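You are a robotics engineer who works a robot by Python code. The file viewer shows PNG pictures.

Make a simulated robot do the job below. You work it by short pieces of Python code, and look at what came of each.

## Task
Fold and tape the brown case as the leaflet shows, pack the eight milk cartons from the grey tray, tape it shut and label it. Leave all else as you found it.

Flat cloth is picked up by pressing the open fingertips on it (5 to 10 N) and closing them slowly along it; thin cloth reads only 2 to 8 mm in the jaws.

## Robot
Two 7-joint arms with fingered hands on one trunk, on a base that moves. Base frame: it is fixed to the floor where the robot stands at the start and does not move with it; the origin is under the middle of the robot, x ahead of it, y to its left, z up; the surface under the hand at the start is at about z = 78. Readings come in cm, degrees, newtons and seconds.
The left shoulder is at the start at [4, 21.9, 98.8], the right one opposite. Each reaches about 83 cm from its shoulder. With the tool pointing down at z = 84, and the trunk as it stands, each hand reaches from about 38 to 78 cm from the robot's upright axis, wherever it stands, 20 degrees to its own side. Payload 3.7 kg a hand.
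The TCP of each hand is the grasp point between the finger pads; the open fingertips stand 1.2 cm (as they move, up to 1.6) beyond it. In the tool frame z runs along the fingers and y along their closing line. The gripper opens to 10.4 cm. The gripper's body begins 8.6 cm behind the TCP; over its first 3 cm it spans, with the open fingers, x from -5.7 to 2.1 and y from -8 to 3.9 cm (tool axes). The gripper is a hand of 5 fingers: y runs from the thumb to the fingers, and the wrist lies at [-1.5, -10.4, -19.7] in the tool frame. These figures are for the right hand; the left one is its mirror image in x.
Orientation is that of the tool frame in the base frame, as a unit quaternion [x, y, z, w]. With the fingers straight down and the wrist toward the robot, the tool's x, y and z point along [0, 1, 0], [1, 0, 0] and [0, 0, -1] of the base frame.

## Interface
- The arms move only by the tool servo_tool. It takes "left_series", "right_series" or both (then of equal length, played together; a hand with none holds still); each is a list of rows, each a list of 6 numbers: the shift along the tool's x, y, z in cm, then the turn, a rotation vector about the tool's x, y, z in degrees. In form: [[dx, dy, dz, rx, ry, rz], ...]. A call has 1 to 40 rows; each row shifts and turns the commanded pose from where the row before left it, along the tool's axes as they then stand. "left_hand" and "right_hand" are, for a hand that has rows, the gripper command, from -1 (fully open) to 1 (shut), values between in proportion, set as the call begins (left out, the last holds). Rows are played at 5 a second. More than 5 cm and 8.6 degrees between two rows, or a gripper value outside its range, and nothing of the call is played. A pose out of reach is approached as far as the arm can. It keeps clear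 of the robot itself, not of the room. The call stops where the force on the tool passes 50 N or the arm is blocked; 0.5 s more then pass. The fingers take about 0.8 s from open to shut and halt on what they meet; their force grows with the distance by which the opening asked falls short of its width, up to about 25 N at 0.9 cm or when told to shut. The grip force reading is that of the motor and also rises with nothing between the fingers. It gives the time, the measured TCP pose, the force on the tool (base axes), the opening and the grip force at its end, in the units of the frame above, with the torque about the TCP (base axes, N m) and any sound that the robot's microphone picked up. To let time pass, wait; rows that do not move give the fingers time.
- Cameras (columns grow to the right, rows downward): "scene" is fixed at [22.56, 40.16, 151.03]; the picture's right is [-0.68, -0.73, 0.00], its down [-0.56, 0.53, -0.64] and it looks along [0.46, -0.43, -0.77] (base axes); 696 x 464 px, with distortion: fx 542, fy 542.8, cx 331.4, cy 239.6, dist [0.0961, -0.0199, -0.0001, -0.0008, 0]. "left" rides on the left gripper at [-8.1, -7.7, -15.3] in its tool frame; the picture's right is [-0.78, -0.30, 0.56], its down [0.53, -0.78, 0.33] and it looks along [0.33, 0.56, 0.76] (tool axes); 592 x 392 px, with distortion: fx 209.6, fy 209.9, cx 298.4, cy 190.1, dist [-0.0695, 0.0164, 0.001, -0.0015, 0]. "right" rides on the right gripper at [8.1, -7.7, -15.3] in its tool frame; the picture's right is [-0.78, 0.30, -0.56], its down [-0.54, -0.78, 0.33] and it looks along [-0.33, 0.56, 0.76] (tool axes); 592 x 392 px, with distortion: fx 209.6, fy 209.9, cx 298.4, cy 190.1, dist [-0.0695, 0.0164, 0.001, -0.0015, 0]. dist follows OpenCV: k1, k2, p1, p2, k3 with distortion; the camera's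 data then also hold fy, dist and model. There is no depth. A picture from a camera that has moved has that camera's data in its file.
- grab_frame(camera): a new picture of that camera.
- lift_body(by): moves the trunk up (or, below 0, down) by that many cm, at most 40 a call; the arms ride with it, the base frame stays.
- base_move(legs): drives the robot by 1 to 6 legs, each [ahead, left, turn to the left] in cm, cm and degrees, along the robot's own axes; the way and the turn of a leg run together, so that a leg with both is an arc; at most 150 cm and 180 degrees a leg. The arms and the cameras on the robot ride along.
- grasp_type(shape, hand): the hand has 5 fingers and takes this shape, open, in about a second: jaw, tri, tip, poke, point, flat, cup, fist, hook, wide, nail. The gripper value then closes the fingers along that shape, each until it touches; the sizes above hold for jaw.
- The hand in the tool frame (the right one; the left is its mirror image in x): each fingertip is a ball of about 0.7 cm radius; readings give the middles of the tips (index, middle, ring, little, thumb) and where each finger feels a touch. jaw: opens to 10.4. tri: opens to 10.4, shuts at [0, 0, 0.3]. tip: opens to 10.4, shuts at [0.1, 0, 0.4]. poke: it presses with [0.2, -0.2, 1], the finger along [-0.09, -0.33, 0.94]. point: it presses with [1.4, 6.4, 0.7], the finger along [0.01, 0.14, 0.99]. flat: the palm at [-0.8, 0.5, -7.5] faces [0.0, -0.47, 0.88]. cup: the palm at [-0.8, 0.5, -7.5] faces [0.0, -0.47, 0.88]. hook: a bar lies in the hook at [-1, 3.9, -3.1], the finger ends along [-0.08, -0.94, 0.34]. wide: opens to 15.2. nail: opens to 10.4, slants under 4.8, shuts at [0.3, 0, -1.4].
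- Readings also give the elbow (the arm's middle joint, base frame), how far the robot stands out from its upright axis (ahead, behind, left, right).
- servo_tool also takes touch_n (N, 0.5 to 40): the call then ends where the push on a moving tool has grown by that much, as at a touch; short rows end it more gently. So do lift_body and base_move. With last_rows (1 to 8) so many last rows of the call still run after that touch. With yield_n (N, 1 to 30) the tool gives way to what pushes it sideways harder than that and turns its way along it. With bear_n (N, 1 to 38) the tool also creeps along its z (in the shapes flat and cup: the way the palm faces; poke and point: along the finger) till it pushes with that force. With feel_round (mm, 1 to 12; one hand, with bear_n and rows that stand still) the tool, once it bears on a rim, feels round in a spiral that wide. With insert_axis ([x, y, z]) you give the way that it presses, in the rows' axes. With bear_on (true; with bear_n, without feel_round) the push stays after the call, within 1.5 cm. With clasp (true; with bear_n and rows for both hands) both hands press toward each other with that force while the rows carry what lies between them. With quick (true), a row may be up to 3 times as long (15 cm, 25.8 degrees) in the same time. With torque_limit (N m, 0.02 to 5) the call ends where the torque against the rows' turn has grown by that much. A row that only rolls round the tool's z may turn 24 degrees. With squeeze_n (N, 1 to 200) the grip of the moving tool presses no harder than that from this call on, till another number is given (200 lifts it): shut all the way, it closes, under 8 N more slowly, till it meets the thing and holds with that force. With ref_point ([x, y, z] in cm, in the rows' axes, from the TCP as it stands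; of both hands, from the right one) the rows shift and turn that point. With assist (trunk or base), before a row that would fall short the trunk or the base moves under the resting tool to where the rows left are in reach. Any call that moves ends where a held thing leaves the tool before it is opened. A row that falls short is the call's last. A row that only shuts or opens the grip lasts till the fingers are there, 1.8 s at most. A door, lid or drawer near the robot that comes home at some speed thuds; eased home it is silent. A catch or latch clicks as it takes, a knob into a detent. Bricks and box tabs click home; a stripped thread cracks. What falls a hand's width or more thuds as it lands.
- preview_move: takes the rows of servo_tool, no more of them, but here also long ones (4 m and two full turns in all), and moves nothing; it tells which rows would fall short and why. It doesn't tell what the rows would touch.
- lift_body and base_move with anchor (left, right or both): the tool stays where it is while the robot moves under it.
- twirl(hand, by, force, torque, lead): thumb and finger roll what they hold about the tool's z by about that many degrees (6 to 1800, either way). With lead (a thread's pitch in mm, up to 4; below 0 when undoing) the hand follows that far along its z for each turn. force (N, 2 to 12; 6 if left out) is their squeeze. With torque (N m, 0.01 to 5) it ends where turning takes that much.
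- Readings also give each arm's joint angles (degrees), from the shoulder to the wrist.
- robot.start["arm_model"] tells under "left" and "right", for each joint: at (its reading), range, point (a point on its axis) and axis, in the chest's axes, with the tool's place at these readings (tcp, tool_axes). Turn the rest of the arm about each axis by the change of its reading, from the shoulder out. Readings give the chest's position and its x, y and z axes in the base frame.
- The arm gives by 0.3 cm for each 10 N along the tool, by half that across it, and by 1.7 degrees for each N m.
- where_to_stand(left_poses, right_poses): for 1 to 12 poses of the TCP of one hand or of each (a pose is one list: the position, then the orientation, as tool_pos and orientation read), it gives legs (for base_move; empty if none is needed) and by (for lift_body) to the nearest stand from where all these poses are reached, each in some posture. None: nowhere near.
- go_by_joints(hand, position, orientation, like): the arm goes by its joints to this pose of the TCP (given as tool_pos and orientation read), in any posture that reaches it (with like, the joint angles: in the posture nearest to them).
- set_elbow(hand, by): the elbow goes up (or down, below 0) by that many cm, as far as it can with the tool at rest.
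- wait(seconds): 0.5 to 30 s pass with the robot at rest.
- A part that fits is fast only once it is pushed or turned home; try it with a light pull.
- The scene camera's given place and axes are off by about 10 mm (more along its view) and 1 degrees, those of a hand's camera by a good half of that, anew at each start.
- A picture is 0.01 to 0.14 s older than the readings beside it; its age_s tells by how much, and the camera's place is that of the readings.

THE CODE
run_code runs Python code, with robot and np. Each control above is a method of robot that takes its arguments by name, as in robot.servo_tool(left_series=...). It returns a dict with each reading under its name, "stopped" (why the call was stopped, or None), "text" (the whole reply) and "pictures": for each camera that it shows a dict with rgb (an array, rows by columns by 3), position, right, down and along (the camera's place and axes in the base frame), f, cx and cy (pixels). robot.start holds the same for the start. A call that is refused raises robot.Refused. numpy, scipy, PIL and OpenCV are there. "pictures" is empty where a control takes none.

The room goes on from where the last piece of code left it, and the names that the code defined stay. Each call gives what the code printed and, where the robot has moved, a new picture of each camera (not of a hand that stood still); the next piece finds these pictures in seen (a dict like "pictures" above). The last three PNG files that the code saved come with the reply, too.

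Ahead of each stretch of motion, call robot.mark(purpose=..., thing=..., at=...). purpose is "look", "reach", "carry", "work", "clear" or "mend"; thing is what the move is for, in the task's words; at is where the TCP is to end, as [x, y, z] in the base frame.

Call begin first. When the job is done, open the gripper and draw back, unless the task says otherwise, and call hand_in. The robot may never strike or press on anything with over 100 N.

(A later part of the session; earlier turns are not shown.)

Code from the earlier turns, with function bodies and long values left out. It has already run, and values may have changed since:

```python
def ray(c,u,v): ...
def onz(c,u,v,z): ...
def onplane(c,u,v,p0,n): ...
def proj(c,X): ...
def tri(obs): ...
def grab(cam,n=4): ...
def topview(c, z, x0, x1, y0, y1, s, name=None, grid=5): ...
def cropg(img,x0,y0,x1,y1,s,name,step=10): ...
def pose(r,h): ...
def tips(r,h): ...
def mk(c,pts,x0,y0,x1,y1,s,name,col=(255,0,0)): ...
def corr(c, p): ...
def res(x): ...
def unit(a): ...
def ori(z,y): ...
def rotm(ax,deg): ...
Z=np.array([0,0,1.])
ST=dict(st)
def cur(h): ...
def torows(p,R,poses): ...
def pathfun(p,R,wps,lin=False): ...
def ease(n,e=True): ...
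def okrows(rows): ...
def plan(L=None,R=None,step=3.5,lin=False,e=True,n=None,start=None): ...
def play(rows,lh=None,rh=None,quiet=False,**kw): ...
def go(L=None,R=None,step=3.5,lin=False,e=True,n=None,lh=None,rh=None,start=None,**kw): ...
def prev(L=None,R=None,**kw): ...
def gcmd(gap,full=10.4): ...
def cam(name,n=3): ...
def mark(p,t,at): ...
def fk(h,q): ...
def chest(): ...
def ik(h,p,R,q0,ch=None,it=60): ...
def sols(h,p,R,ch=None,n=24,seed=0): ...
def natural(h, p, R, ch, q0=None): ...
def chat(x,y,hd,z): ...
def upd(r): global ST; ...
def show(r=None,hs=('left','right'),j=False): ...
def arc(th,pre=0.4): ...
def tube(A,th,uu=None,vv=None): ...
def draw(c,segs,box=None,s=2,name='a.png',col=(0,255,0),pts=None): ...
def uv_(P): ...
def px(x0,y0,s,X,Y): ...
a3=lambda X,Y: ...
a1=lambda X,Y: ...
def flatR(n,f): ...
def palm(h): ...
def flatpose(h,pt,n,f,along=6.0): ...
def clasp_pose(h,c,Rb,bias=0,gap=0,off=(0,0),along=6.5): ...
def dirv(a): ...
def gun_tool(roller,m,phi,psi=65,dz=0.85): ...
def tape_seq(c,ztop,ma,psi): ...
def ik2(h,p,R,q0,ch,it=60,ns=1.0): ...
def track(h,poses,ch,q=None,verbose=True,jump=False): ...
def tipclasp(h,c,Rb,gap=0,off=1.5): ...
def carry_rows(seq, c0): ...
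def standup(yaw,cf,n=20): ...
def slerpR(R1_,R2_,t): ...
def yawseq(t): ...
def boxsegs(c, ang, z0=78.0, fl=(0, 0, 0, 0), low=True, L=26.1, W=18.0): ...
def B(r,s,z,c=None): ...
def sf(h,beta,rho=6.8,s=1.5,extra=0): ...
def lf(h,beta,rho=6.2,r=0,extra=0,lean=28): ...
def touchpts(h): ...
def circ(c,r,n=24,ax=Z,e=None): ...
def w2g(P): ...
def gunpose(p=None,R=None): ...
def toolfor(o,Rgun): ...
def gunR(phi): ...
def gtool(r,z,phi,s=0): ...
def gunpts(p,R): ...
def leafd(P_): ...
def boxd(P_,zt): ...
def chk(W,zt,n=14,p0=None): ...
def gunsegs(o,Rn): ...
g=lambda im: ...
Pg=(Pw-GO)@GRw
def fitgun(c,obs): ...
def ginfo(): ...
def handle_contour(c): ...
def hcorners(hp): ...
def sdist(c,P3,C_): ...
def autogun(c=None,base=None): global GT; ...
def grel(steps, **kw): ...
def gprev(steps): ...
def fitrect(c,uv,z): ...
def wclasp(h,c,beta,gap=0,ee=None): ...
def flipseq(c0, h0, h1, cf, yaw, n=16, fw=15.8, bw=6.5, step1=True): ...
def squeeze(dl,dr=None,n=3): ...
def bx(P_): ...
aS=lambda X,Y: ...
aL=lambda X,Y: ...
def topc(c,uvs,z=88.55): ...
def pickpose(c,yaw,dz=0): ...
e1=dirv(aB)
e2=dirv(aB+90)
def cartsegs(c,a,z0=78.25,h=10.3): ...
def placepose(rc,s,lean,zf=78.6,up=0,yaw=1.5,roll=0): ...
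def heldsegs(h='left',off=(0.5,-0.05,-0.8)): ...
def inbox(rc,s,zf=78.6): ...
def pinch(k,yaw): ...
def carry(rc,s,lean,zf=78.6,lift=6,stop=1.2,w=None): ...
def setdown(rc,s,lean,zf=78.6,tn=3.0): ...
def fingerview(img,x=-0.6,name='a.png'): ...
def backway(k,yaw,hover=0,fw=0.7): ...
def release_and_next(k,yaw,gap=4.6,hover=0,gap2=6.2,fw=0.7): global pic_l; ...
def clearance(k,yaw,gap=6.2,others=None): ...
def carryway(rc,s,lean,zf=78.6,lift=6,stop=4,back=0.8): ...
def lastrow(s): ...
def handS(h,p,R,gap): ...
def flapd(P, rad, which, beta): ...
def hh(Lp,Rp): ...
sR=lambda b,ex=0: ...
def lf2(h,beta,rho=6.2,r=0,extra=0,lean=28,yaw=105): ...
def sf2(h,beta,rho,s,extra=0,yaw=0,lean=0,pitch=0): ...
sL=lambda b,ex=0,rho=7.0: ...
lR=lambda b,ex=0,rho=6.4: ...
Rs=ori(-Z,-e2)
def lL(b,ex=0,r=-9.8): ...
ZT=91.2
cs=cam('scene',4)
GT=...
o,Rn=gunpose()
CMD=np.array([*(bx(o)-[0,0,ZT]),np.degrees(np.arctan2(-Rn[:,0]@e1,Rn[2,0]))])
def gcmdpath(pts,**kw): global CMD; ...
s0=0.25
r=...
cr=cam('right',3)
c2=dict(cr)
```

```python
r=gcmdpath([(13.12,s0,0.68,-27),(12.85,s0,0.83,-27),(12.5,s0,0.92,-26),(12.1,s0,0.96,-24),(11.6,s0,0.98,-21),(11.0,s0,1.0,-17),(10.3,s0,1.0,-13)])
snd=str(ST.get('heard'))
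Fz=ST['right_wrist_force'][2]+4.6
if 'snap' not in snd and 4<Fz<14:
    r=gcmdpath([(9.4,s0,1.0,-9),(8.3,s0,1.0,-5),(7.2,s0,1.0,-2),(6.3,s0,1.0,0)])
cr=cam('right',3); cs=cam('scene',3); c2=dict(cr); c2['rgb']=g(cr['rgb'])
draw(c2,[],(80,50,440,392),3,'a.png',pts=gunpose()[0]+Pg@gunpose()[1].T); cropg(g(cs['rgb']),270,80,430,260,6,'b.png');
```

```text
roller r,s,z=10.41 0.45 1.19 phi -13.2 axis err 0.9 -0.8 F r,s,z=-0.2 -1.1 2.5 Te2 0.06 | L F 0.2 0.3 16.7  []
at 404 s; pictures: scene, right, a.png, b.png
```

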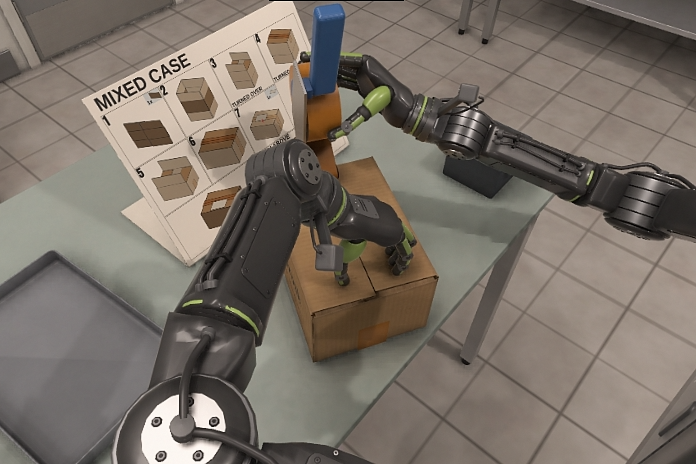

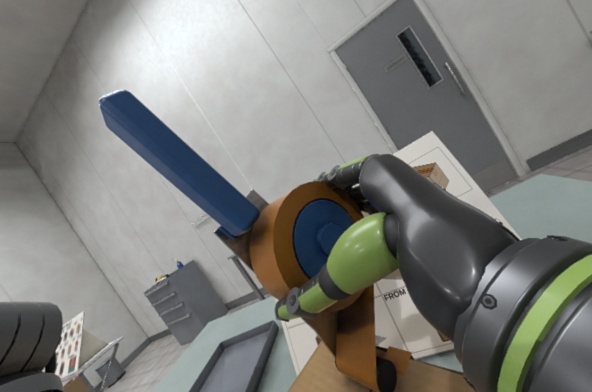

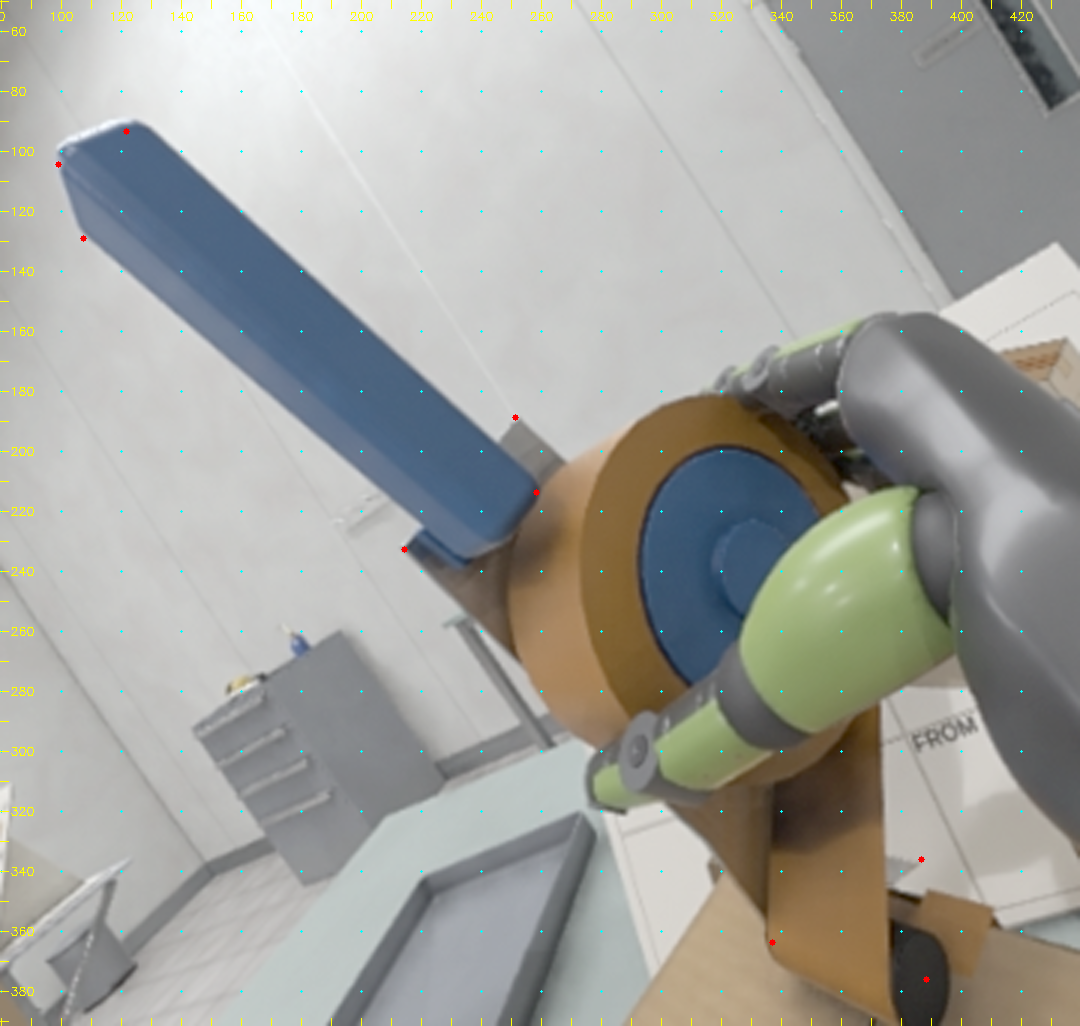

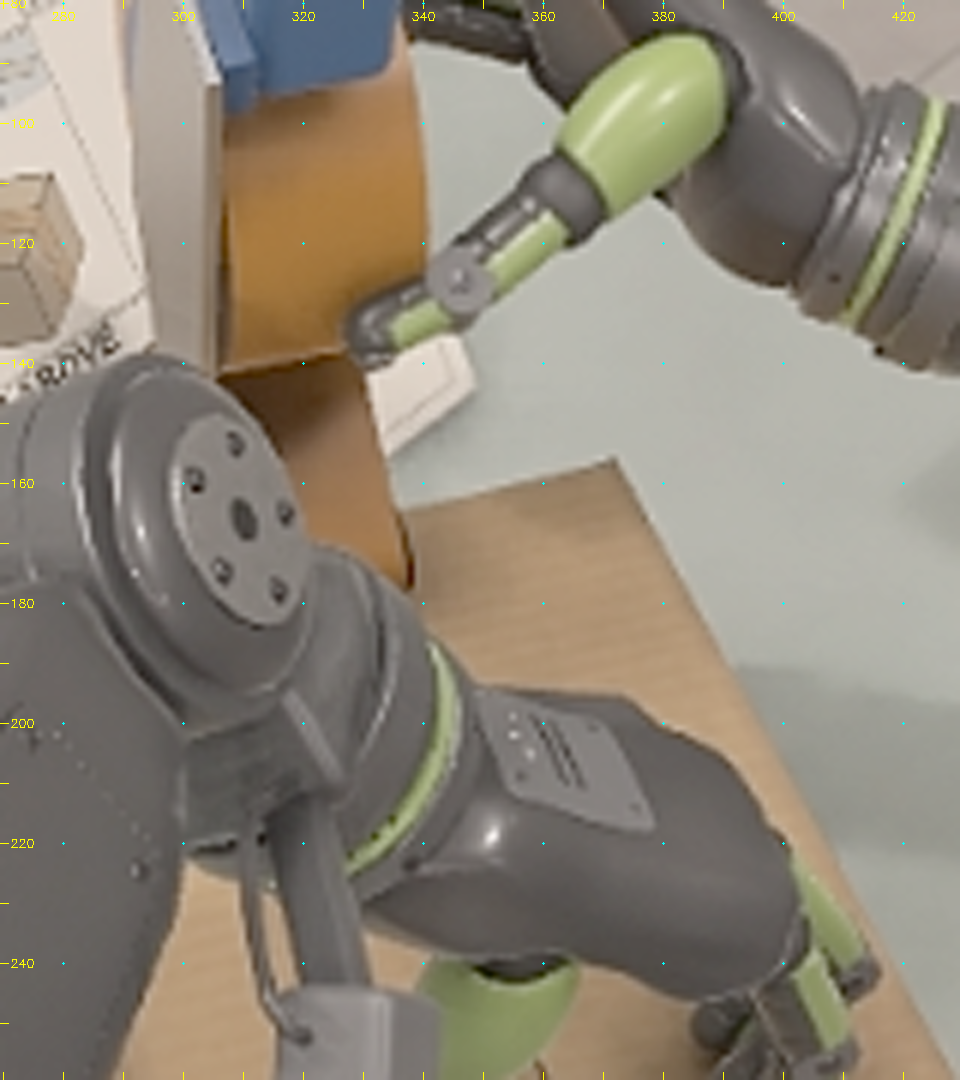

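```python
cr=cam('right',8); c2=dict(cr); c2['rgb']=cr['rgb']
segs=[(B(13.15,-2.5,ZT),B(9,-2.5,ZT)),(B(13.15,-2.0,ZT),B(9,-2.0,ZT))]+[(B(r_,-3.2,ZT),B(r_,-2.8,ZT)) for r_ in(13,12,11,10)]
draw(c2,segs,(360,330,440,392),14,'a.png'); cropg(cr['rgb'],360,330,440,392,14,'b.png');
```

```text
at 404 s; pictures: a.png, b.png
```

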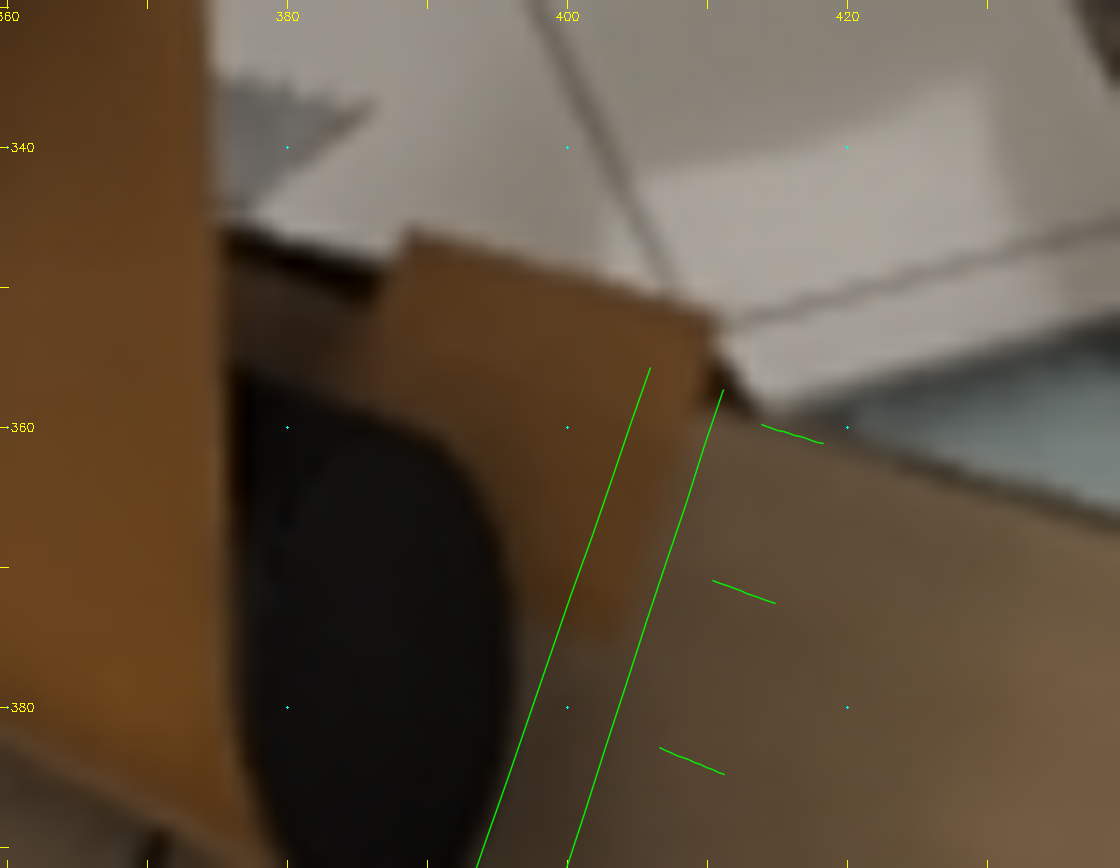

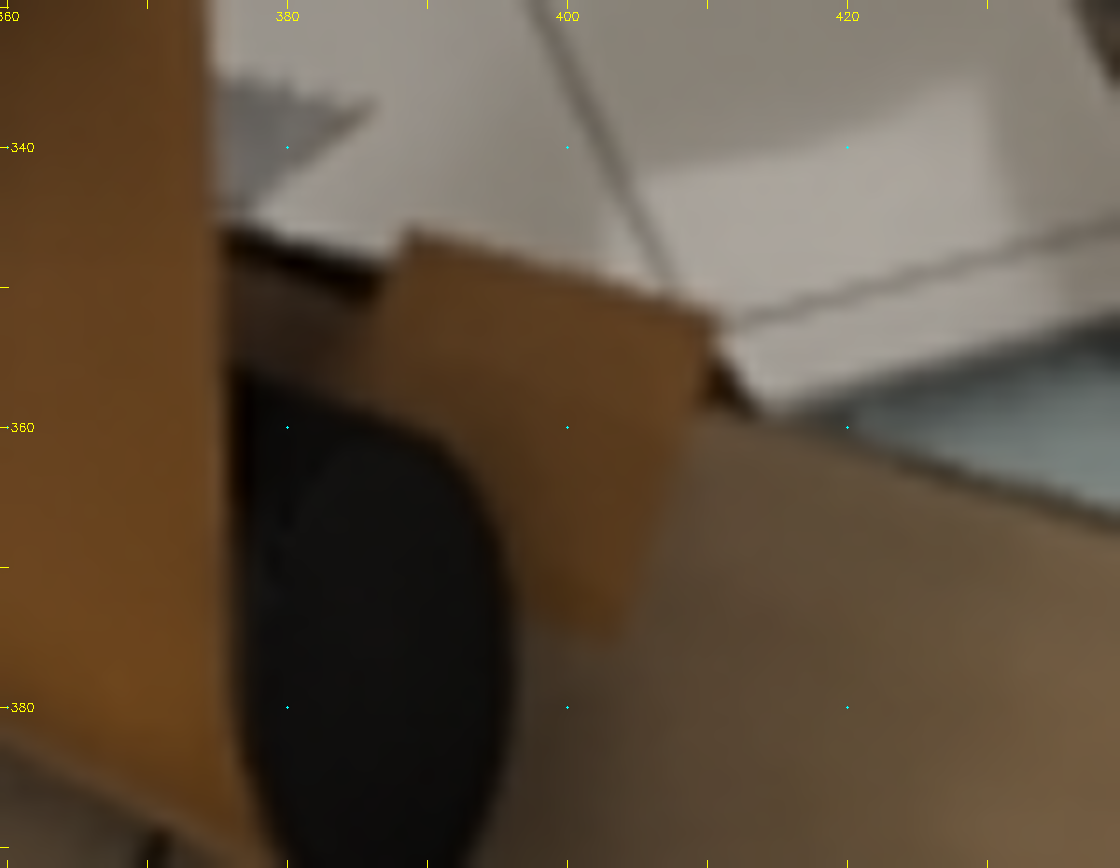

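```python
r=gcmdpath([(11.1,s0,1.1,-16),(12.0,s0,1.1,-20),(12.7,s0,1.05,-22),(13.0,s0,0.9,-22),(13.0,s0,0.65,-22),(12.95,s0,0.48,-22),(12.95,s0,0.48,-22),(12.95,s0,0.48,-22)]); print(r['right_mean force'])
```

```text
roller r,s,z=12.99 0.35 0.86 phi -22.5 axis err 0.7 -0.8 F r,s,z=0.5 -0.2 7.2 Te2 0.25 | L F -1.4 -0.3 15.7  []
[0.5, -0.11, 3.17]
at 406 s; pictures: scene, right
```

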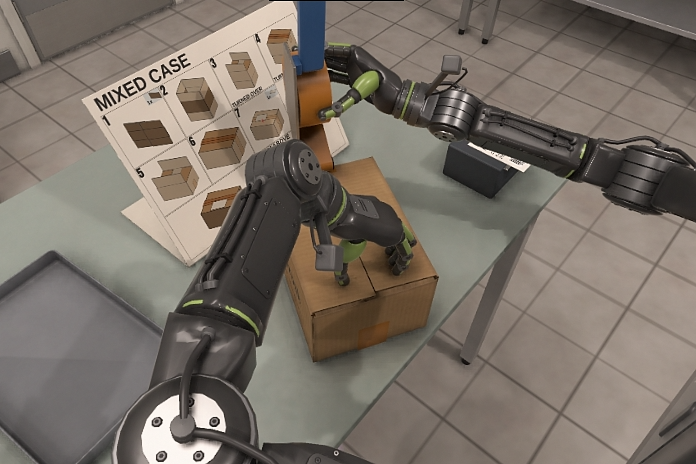

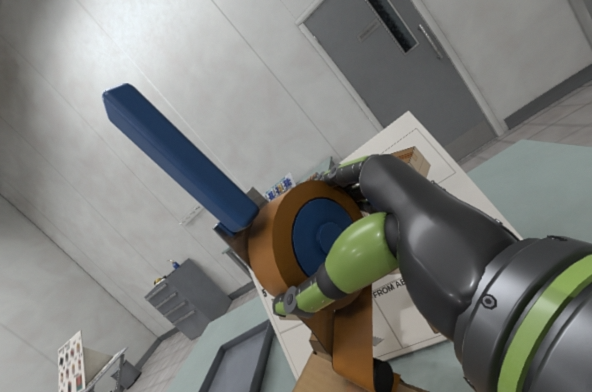

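```python
r=gcmdpath([(12.6,s0,0.5,-20),(12.0,s0,0.53,-16),(11.2,s0,0.55,-12),(10.3,s0,0.57,-8),(9.3,s0,0.58,-5),(8.2,s0,0.58,-2),(7.1,s0,0.58,-1),(6.3,s0,0.58,0)])
cr=cam('right',4); cs=cam('scene',4); c2=dict(cr); c2['rgb']=g(cr['rgb'])
draw(c2,[],(80,50,480,392),3,'a.png',pts=gunpose()[0]+Pg@gunpose()[1].T); cropg(g(cs['rgb']),270,80,430,260,6,'b.png');
```

```text
roller r,s,z=6.49 0.30 1.02 phi 0.3 axis err 1.3 -0.2 F r,s,z=1.3 -0.3 11.3 Te2 -0.31 | L F -0.1 0.4 17.3  ['rip']
at 408 s; pictures: scene, right, a.png, b.png
```

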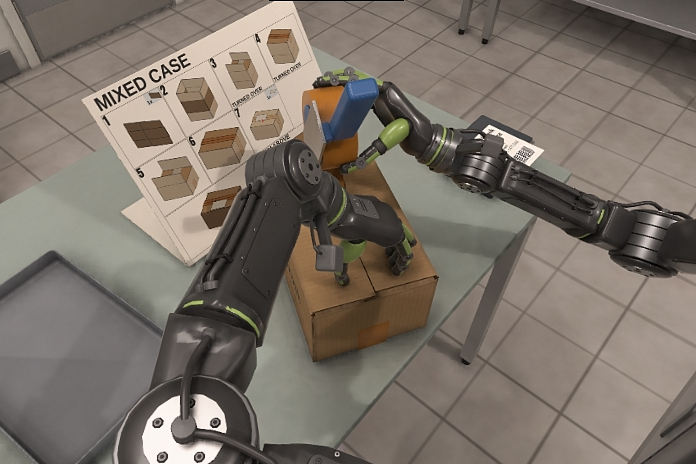

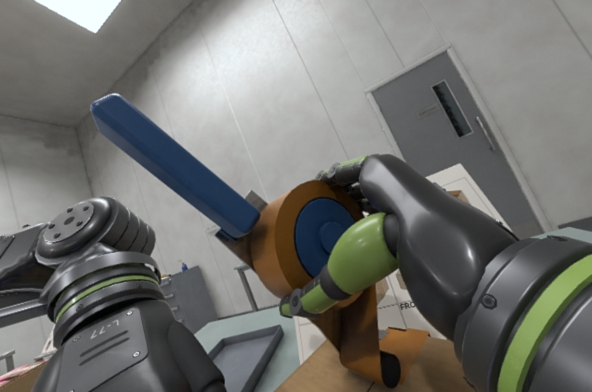

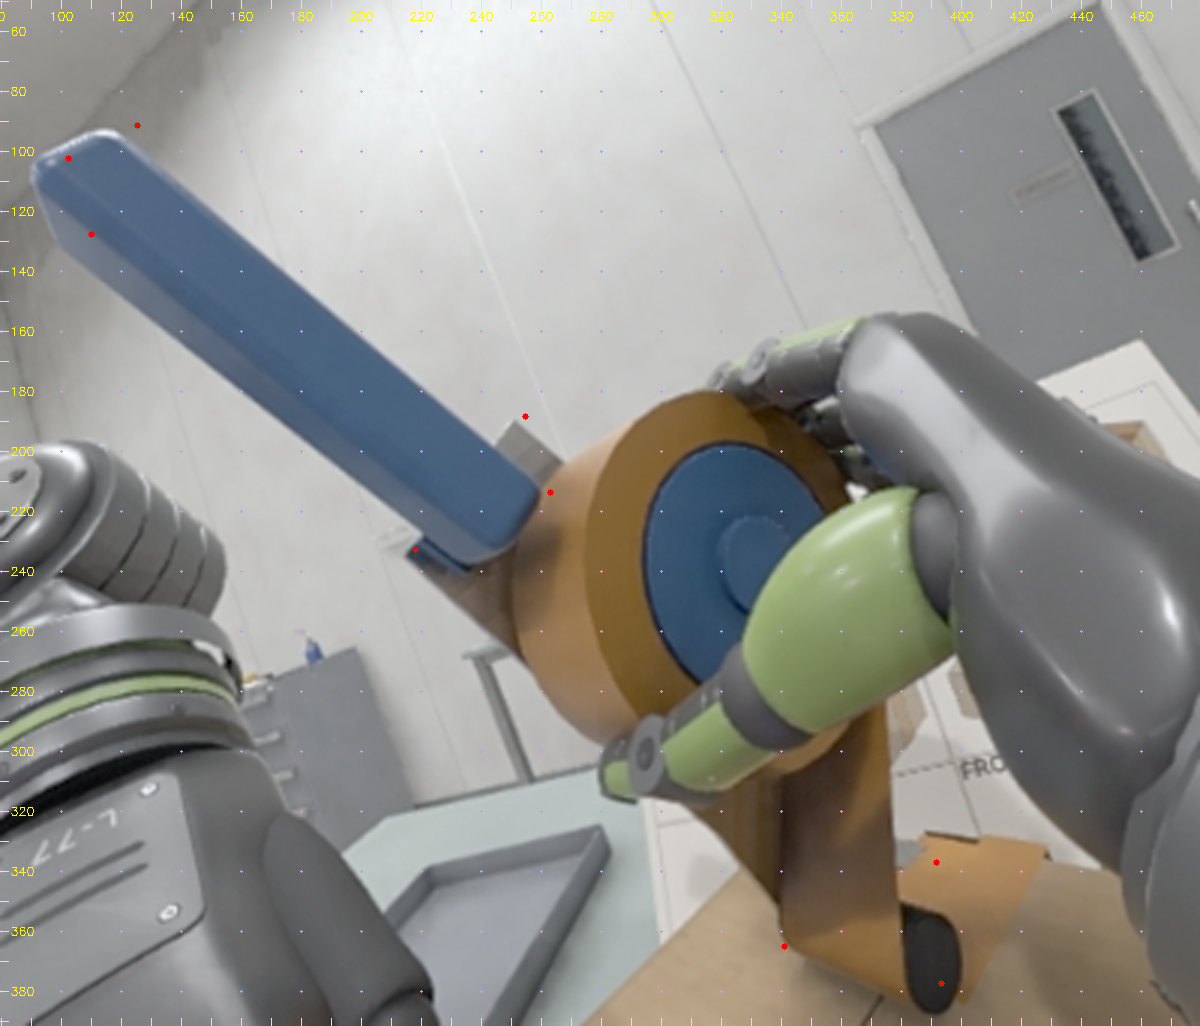

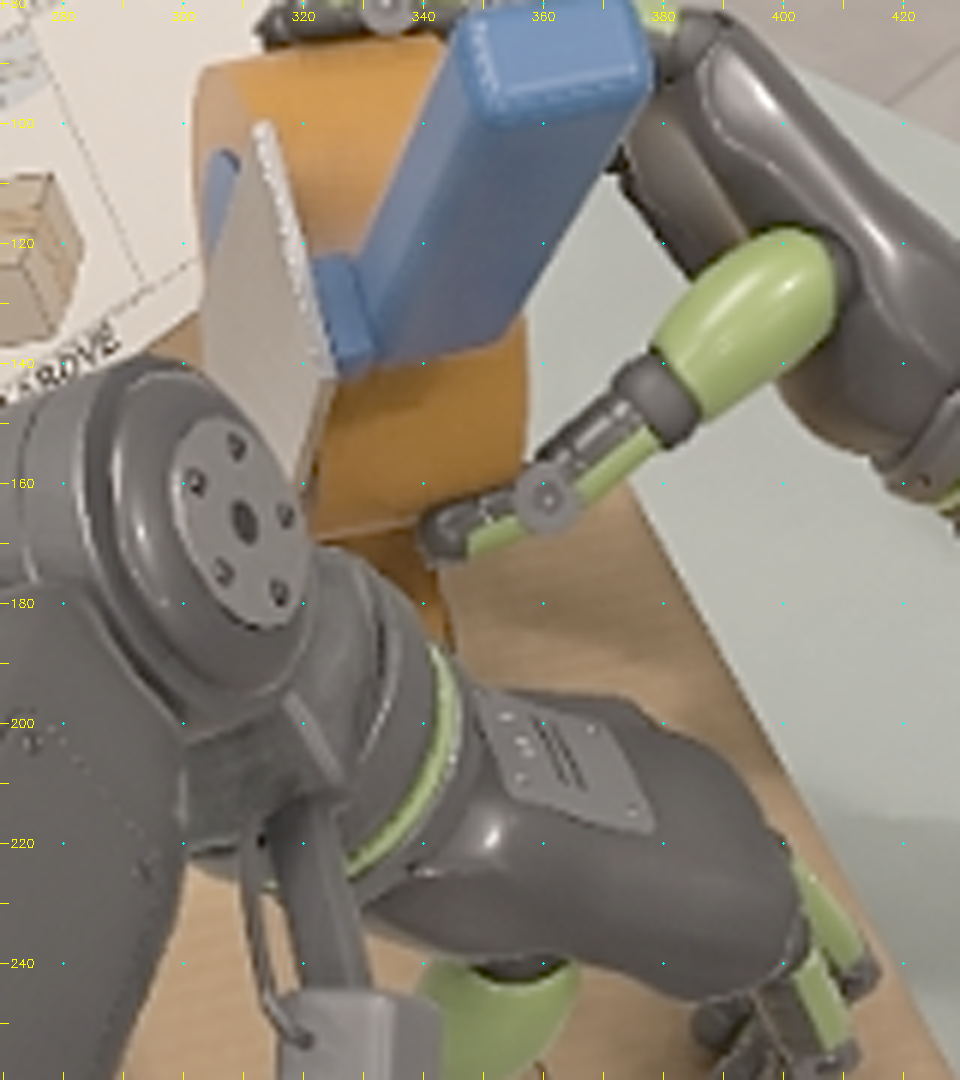

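```python
pl,Rl=cur('left'); pk=B(-12,21,100)
mark('clear','long top flaps',pk)
r=go(L=[(pl+3*Z+0.3*e2,Rl),(B(-11.2,9,98.5),Rs),(pk,Rs)],step=3.5,quiet=True); ginfo()
mark('work','tape on the top seam',gtool(-11,ZT+1,17)[0])
pts_=[(r_,s0,0.64,float(np.interp(-r_,[-6,0,11],[0,3,17]))) for r_ in(5.5,4.2,2.7,1.2,-0.3,-1.8,-3.3,-4.8,-6.3,-7.8,-9.2,-10.3,-11.0)]
r=gcmdpath(pts_)
cr=cam('right',4); cs=cam('scene',4); c2=dict(cr); c2['rgb']=g(cr['rgb'])
draw(c2,[],(80,50,480,392),3,'a.png',pts=gunpose()[0]+Pg@gunpose()[1].T); draw(cs,gunsegs(*gunpose()),(250,130,480,380),4,'b.png');
```

```text
roller r,s,z=6.39 0.48 1.14 phi 0.1 axis err 1.3 -0.4 F r,s,z=1.1 -0.5 11.0 Te2 -0.14 | L F 0.0 -0.1 -1.1  ['rip']
roller r,s,z=-10.73 0.49 1.19 phi 17.5 axis err 1.6 0.1 F r,s,z=1.0 -0.3 7.3 Te2 -0.44 | L F 0.5 0.1 -1.0  ['rip, rip']
at 414 s; pictures: scene, right, left, a.png, b.png
```

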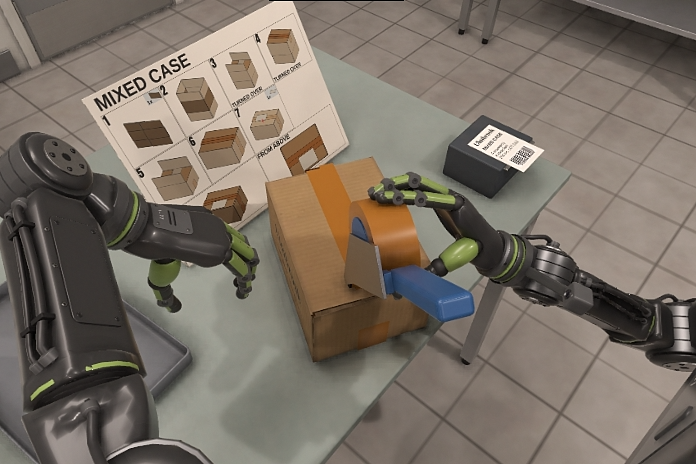

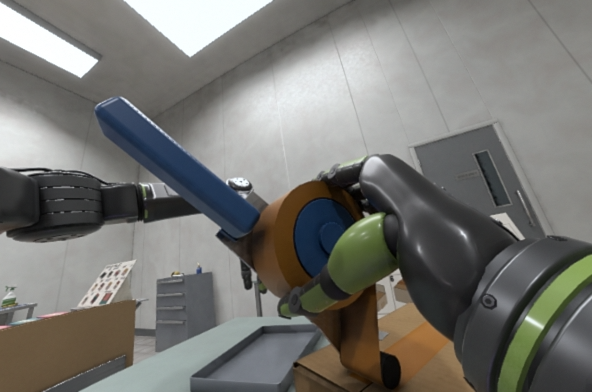

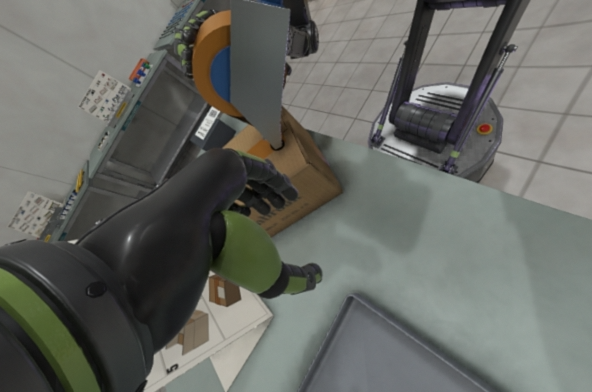

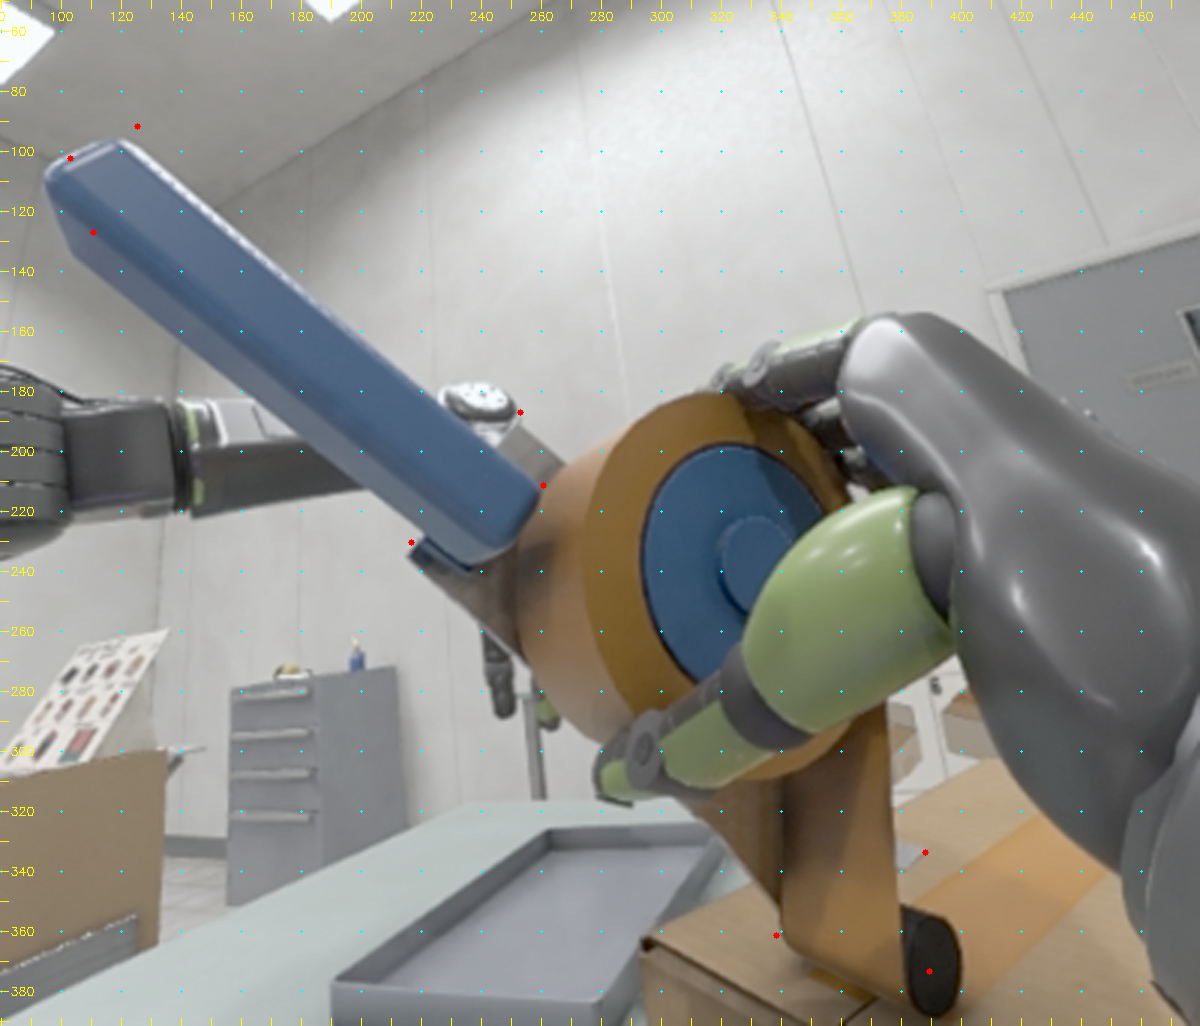

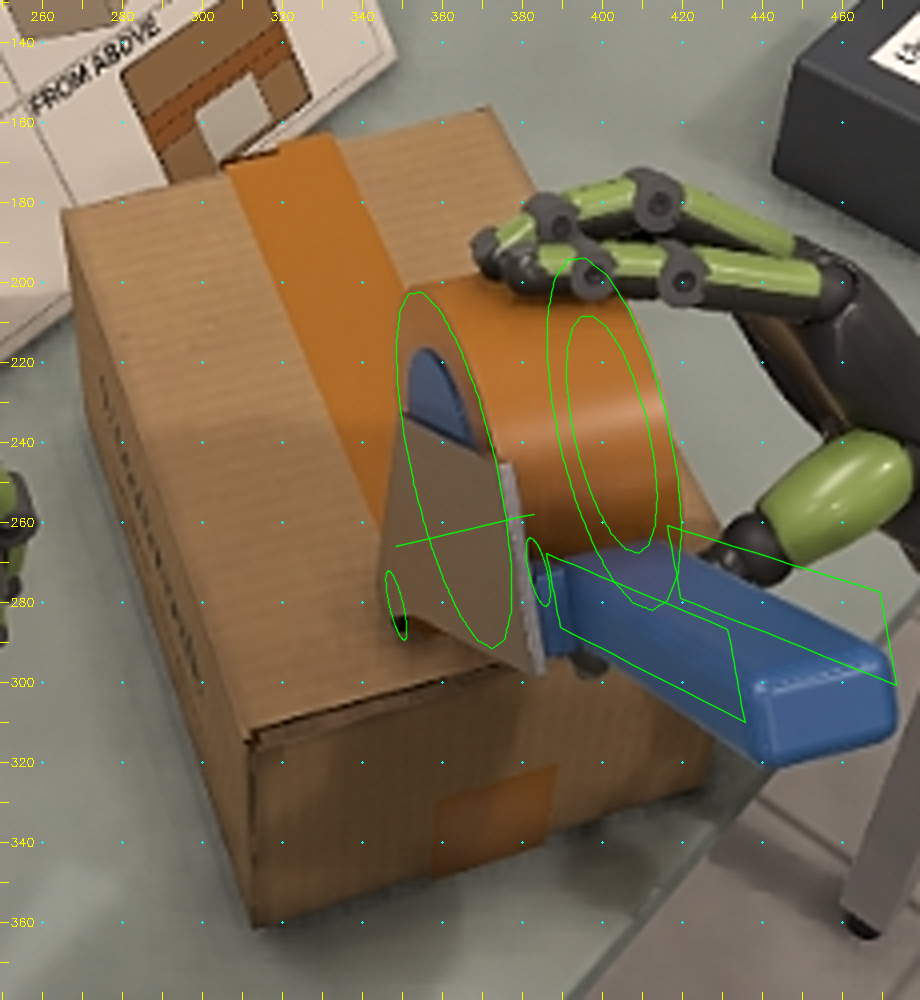

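```python
mark('work','tape on the top seam',gtool(-14.3,ZT-5.5,30)[0])
gprev([(-2.8,0,0,8),(-0.3,0,-1,5),(0,0,-2.5,0),(0,0,-3,0),(0,0,0,-8),(0,0,0,-8),(0,0,0,-8)])
r=gcmdpath([(-11.6,s0,0.6,18),(-12.3,s0,0.56,20),(-12.9,s0,0.52,22),(-13.35,s0,0.45,24),(-13.65,s0,0.35,25),(-13.85,s0,0.2,26),(-13.85,s0,0.2,26),(-13.85,s0,0.2,26)]); print(np.round([np.array(r['right_mean force'])@e1,r['right_mean force'][2]+4.6],1))
cs=cam('scene',3); draw(cs,gunsegs(*gunpose()),(300,230,460,380),6,'b.png');
```

```text
every row is in reach

roller r,s,z=-13.51 0.59 0.79 phi 27.2 axis err 1.4 0.6 F r,s,z=1.1 0.2 9.6 Te2 -0.78 | L F -0.5 -0.2 -1.1  ['rip']
[0.9 9.8]
at 416 s; pictures: scene, right, b.png
```

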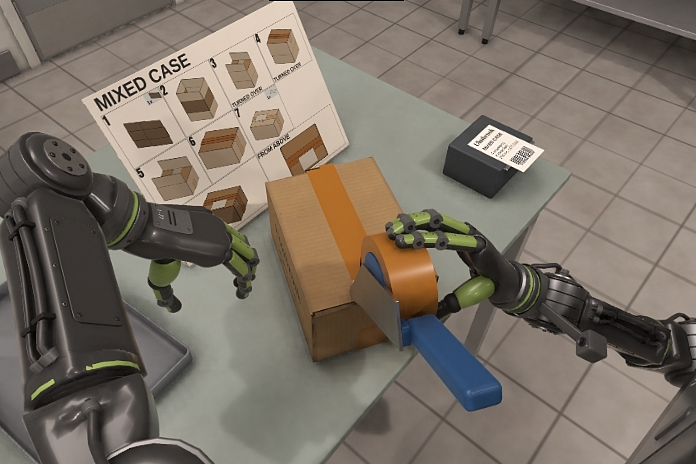

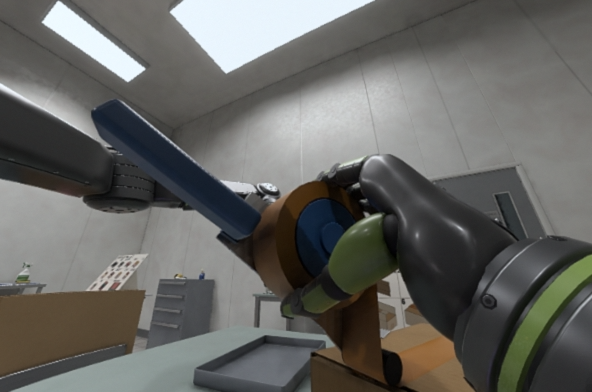

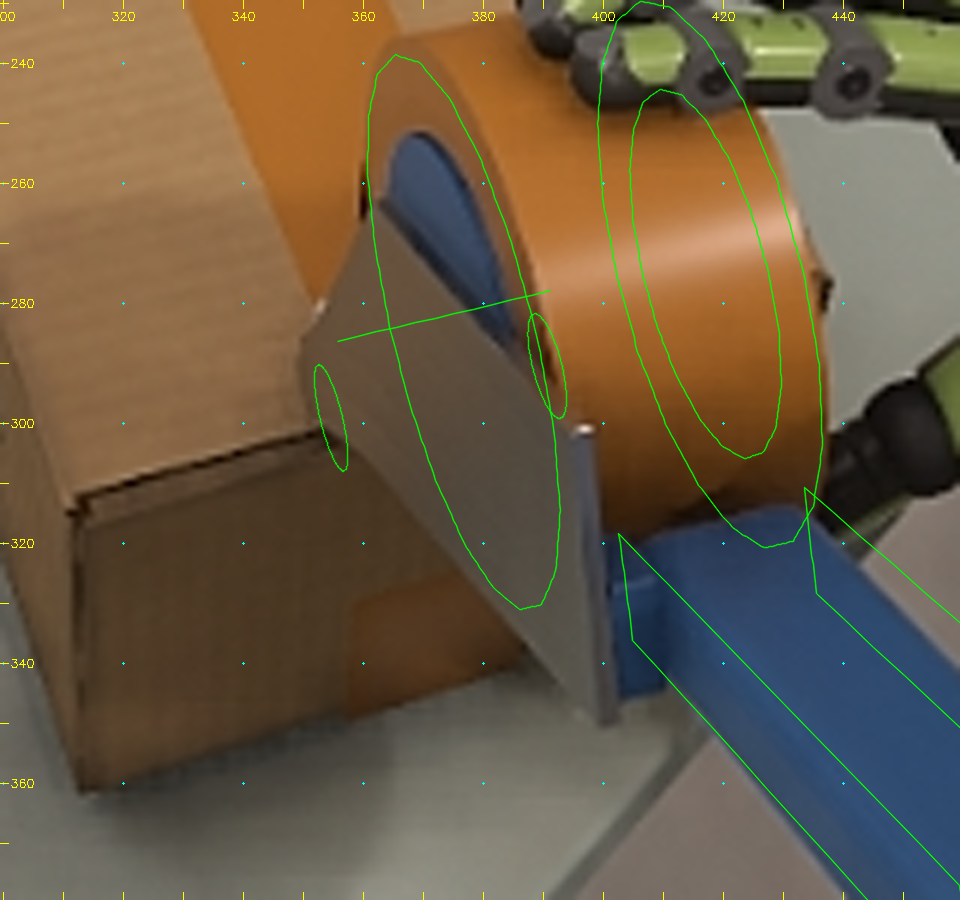

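```python
def fm(r): F=np.array(r['right_mean force'])+[0,0,4.6]; print('mean F r,z',round(F@e1,1),round(F[2],1)); return F@e1,F[2]
r=gcmdpath([(-14.0,s0,0.3,26),(-14.15,s0,0.38,26),(-14.25,s0,0.4,26),(-14.25,s0,0.4,26),(-14.25,s0,0.4,26)]); fm(r)
cs=cam('scene',3); draw(cs,gunsegs(*gunpose()),(300,230,460,380),6,'b.png');
```

```text
roller r,s,z=-14.30 0.50 0.49 phi 25.6 axis err 1.3 0.2 F r,s,z=-0.8 0.4 0.7 Te2 -0.00 | L F 0.5 -0.6 -0.5  []
mean F r,z -0.1 0.6
at 418 s; pictures: scene, right, b.png
```

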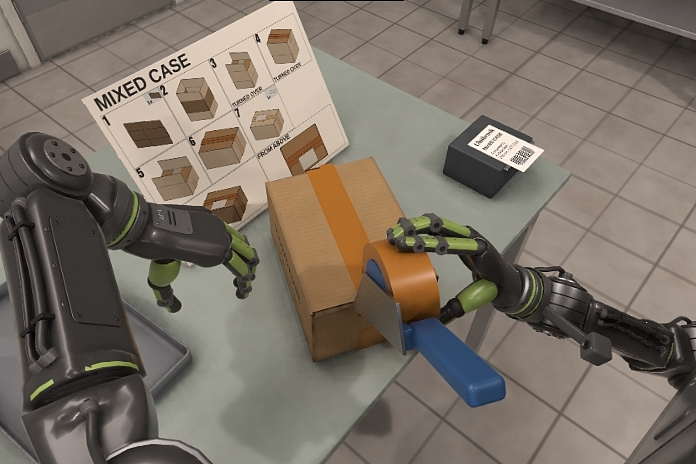

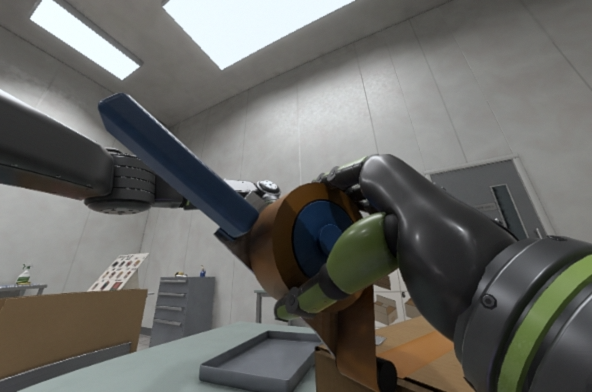

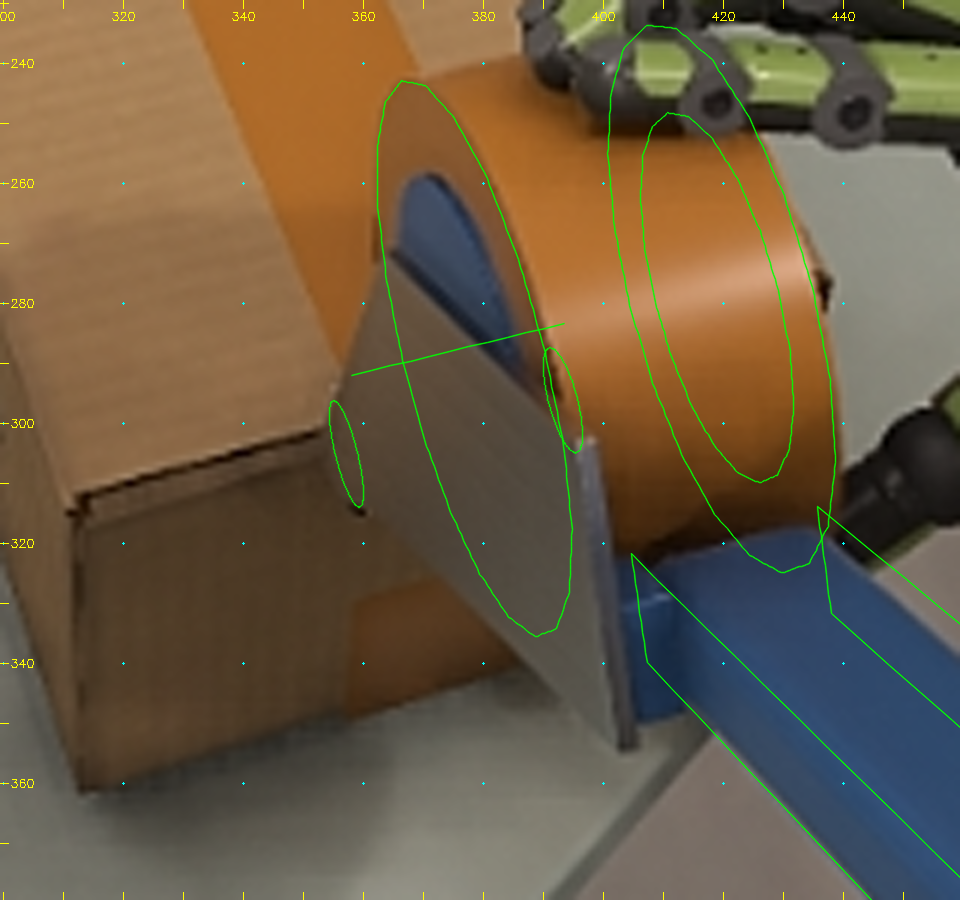

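```python
r=gcmdpath([(-13.95,s0,0.15,27),(-13.6,s0,-0.05,28),(-13.35,s0,-0.15,29),(-13.35,s0,-0.15,29),(-13.35,s0,-0.15,29)]); Fr,Fz=fm(r)
cs=cam('scene',3); draw(cs,gunsegs(*gunpose()),(300,230,460,380),6,'b.png');
```

```text
roller r,s,z=-13.64 0.35 -0.23 phi 27.9 axis err 1.2 0.1 F r,s,z=-4.8 -0.5 0.0 Te2 0.52 | L F 0.9 0.5 -0.2  ['rip']
mean F r,z -5.0 0.5
at 419 s; pictures: scene, right, b.png
```

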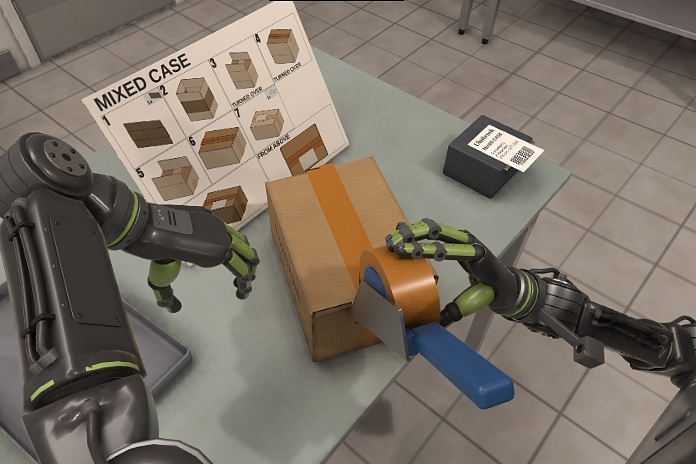

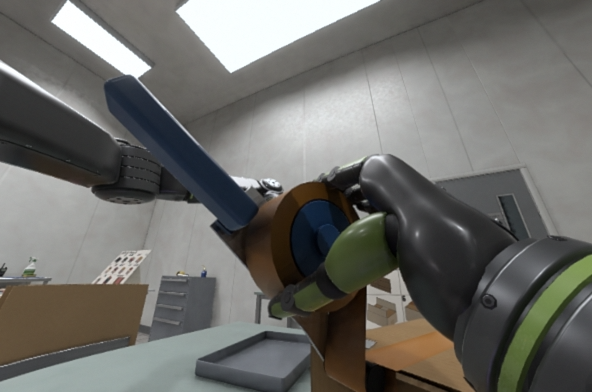

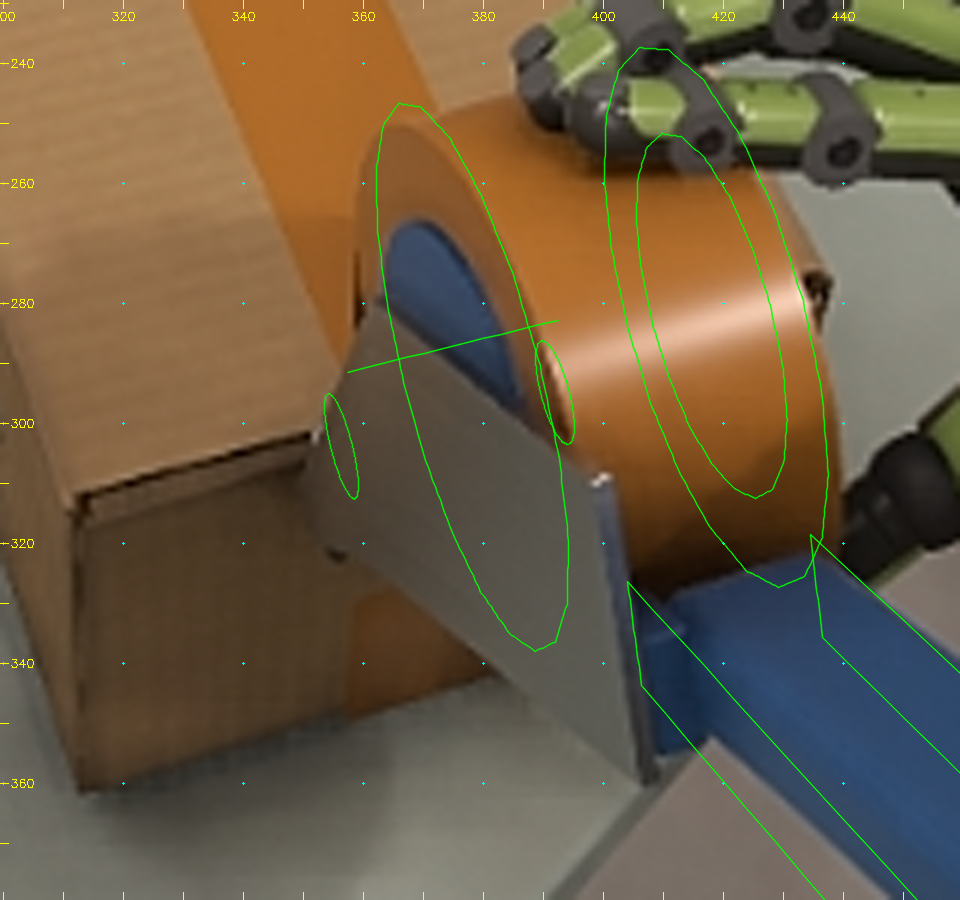

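```python
r=gcmdpath([(-13.32,s0,-0.6,30),(-13.3,s0,-1.3,31),(-13.28,s0,-2.1,32),(-13.26,s0,-2.9,32),(-13.25,s0,-3.7,32),(-13.25,s0,-4.5,32),(-13.25,s0,-5.0,32),(-13.25,s0,-5.0,32),(-13.25,s0,-5.0,32)]); Fr,Fz=fm(r)
cs=cam('scene',3); cr=cam('right',3); cl=cam('left',3); c2=dict(cr); c2['rgb']=g(cr['rgb'])
draw(c2,[],(80,50,480,392),3,'a.png',pts=gunpose()[0]+Pg@gunpose()[1].T); draw(cs,gunsegs(*gunpose()),(300,230,460,380),6,'b.png'); cropg(g(cl['rgb']),200,40,380,220,5,'c.png');
```

```text
roller r,s,z=-13.66 0.35 -4.99 phi 30.5 axis err 0.8 0.2 F r,s,z=-7.3 -0.3 1.6 Te2 0.74 | L F -0.8 0.3 0.4  ['rip']
mean F r,z -7.4 1.1
at 421 s; pictures: scene, right, a.png, b.png, c.png
```

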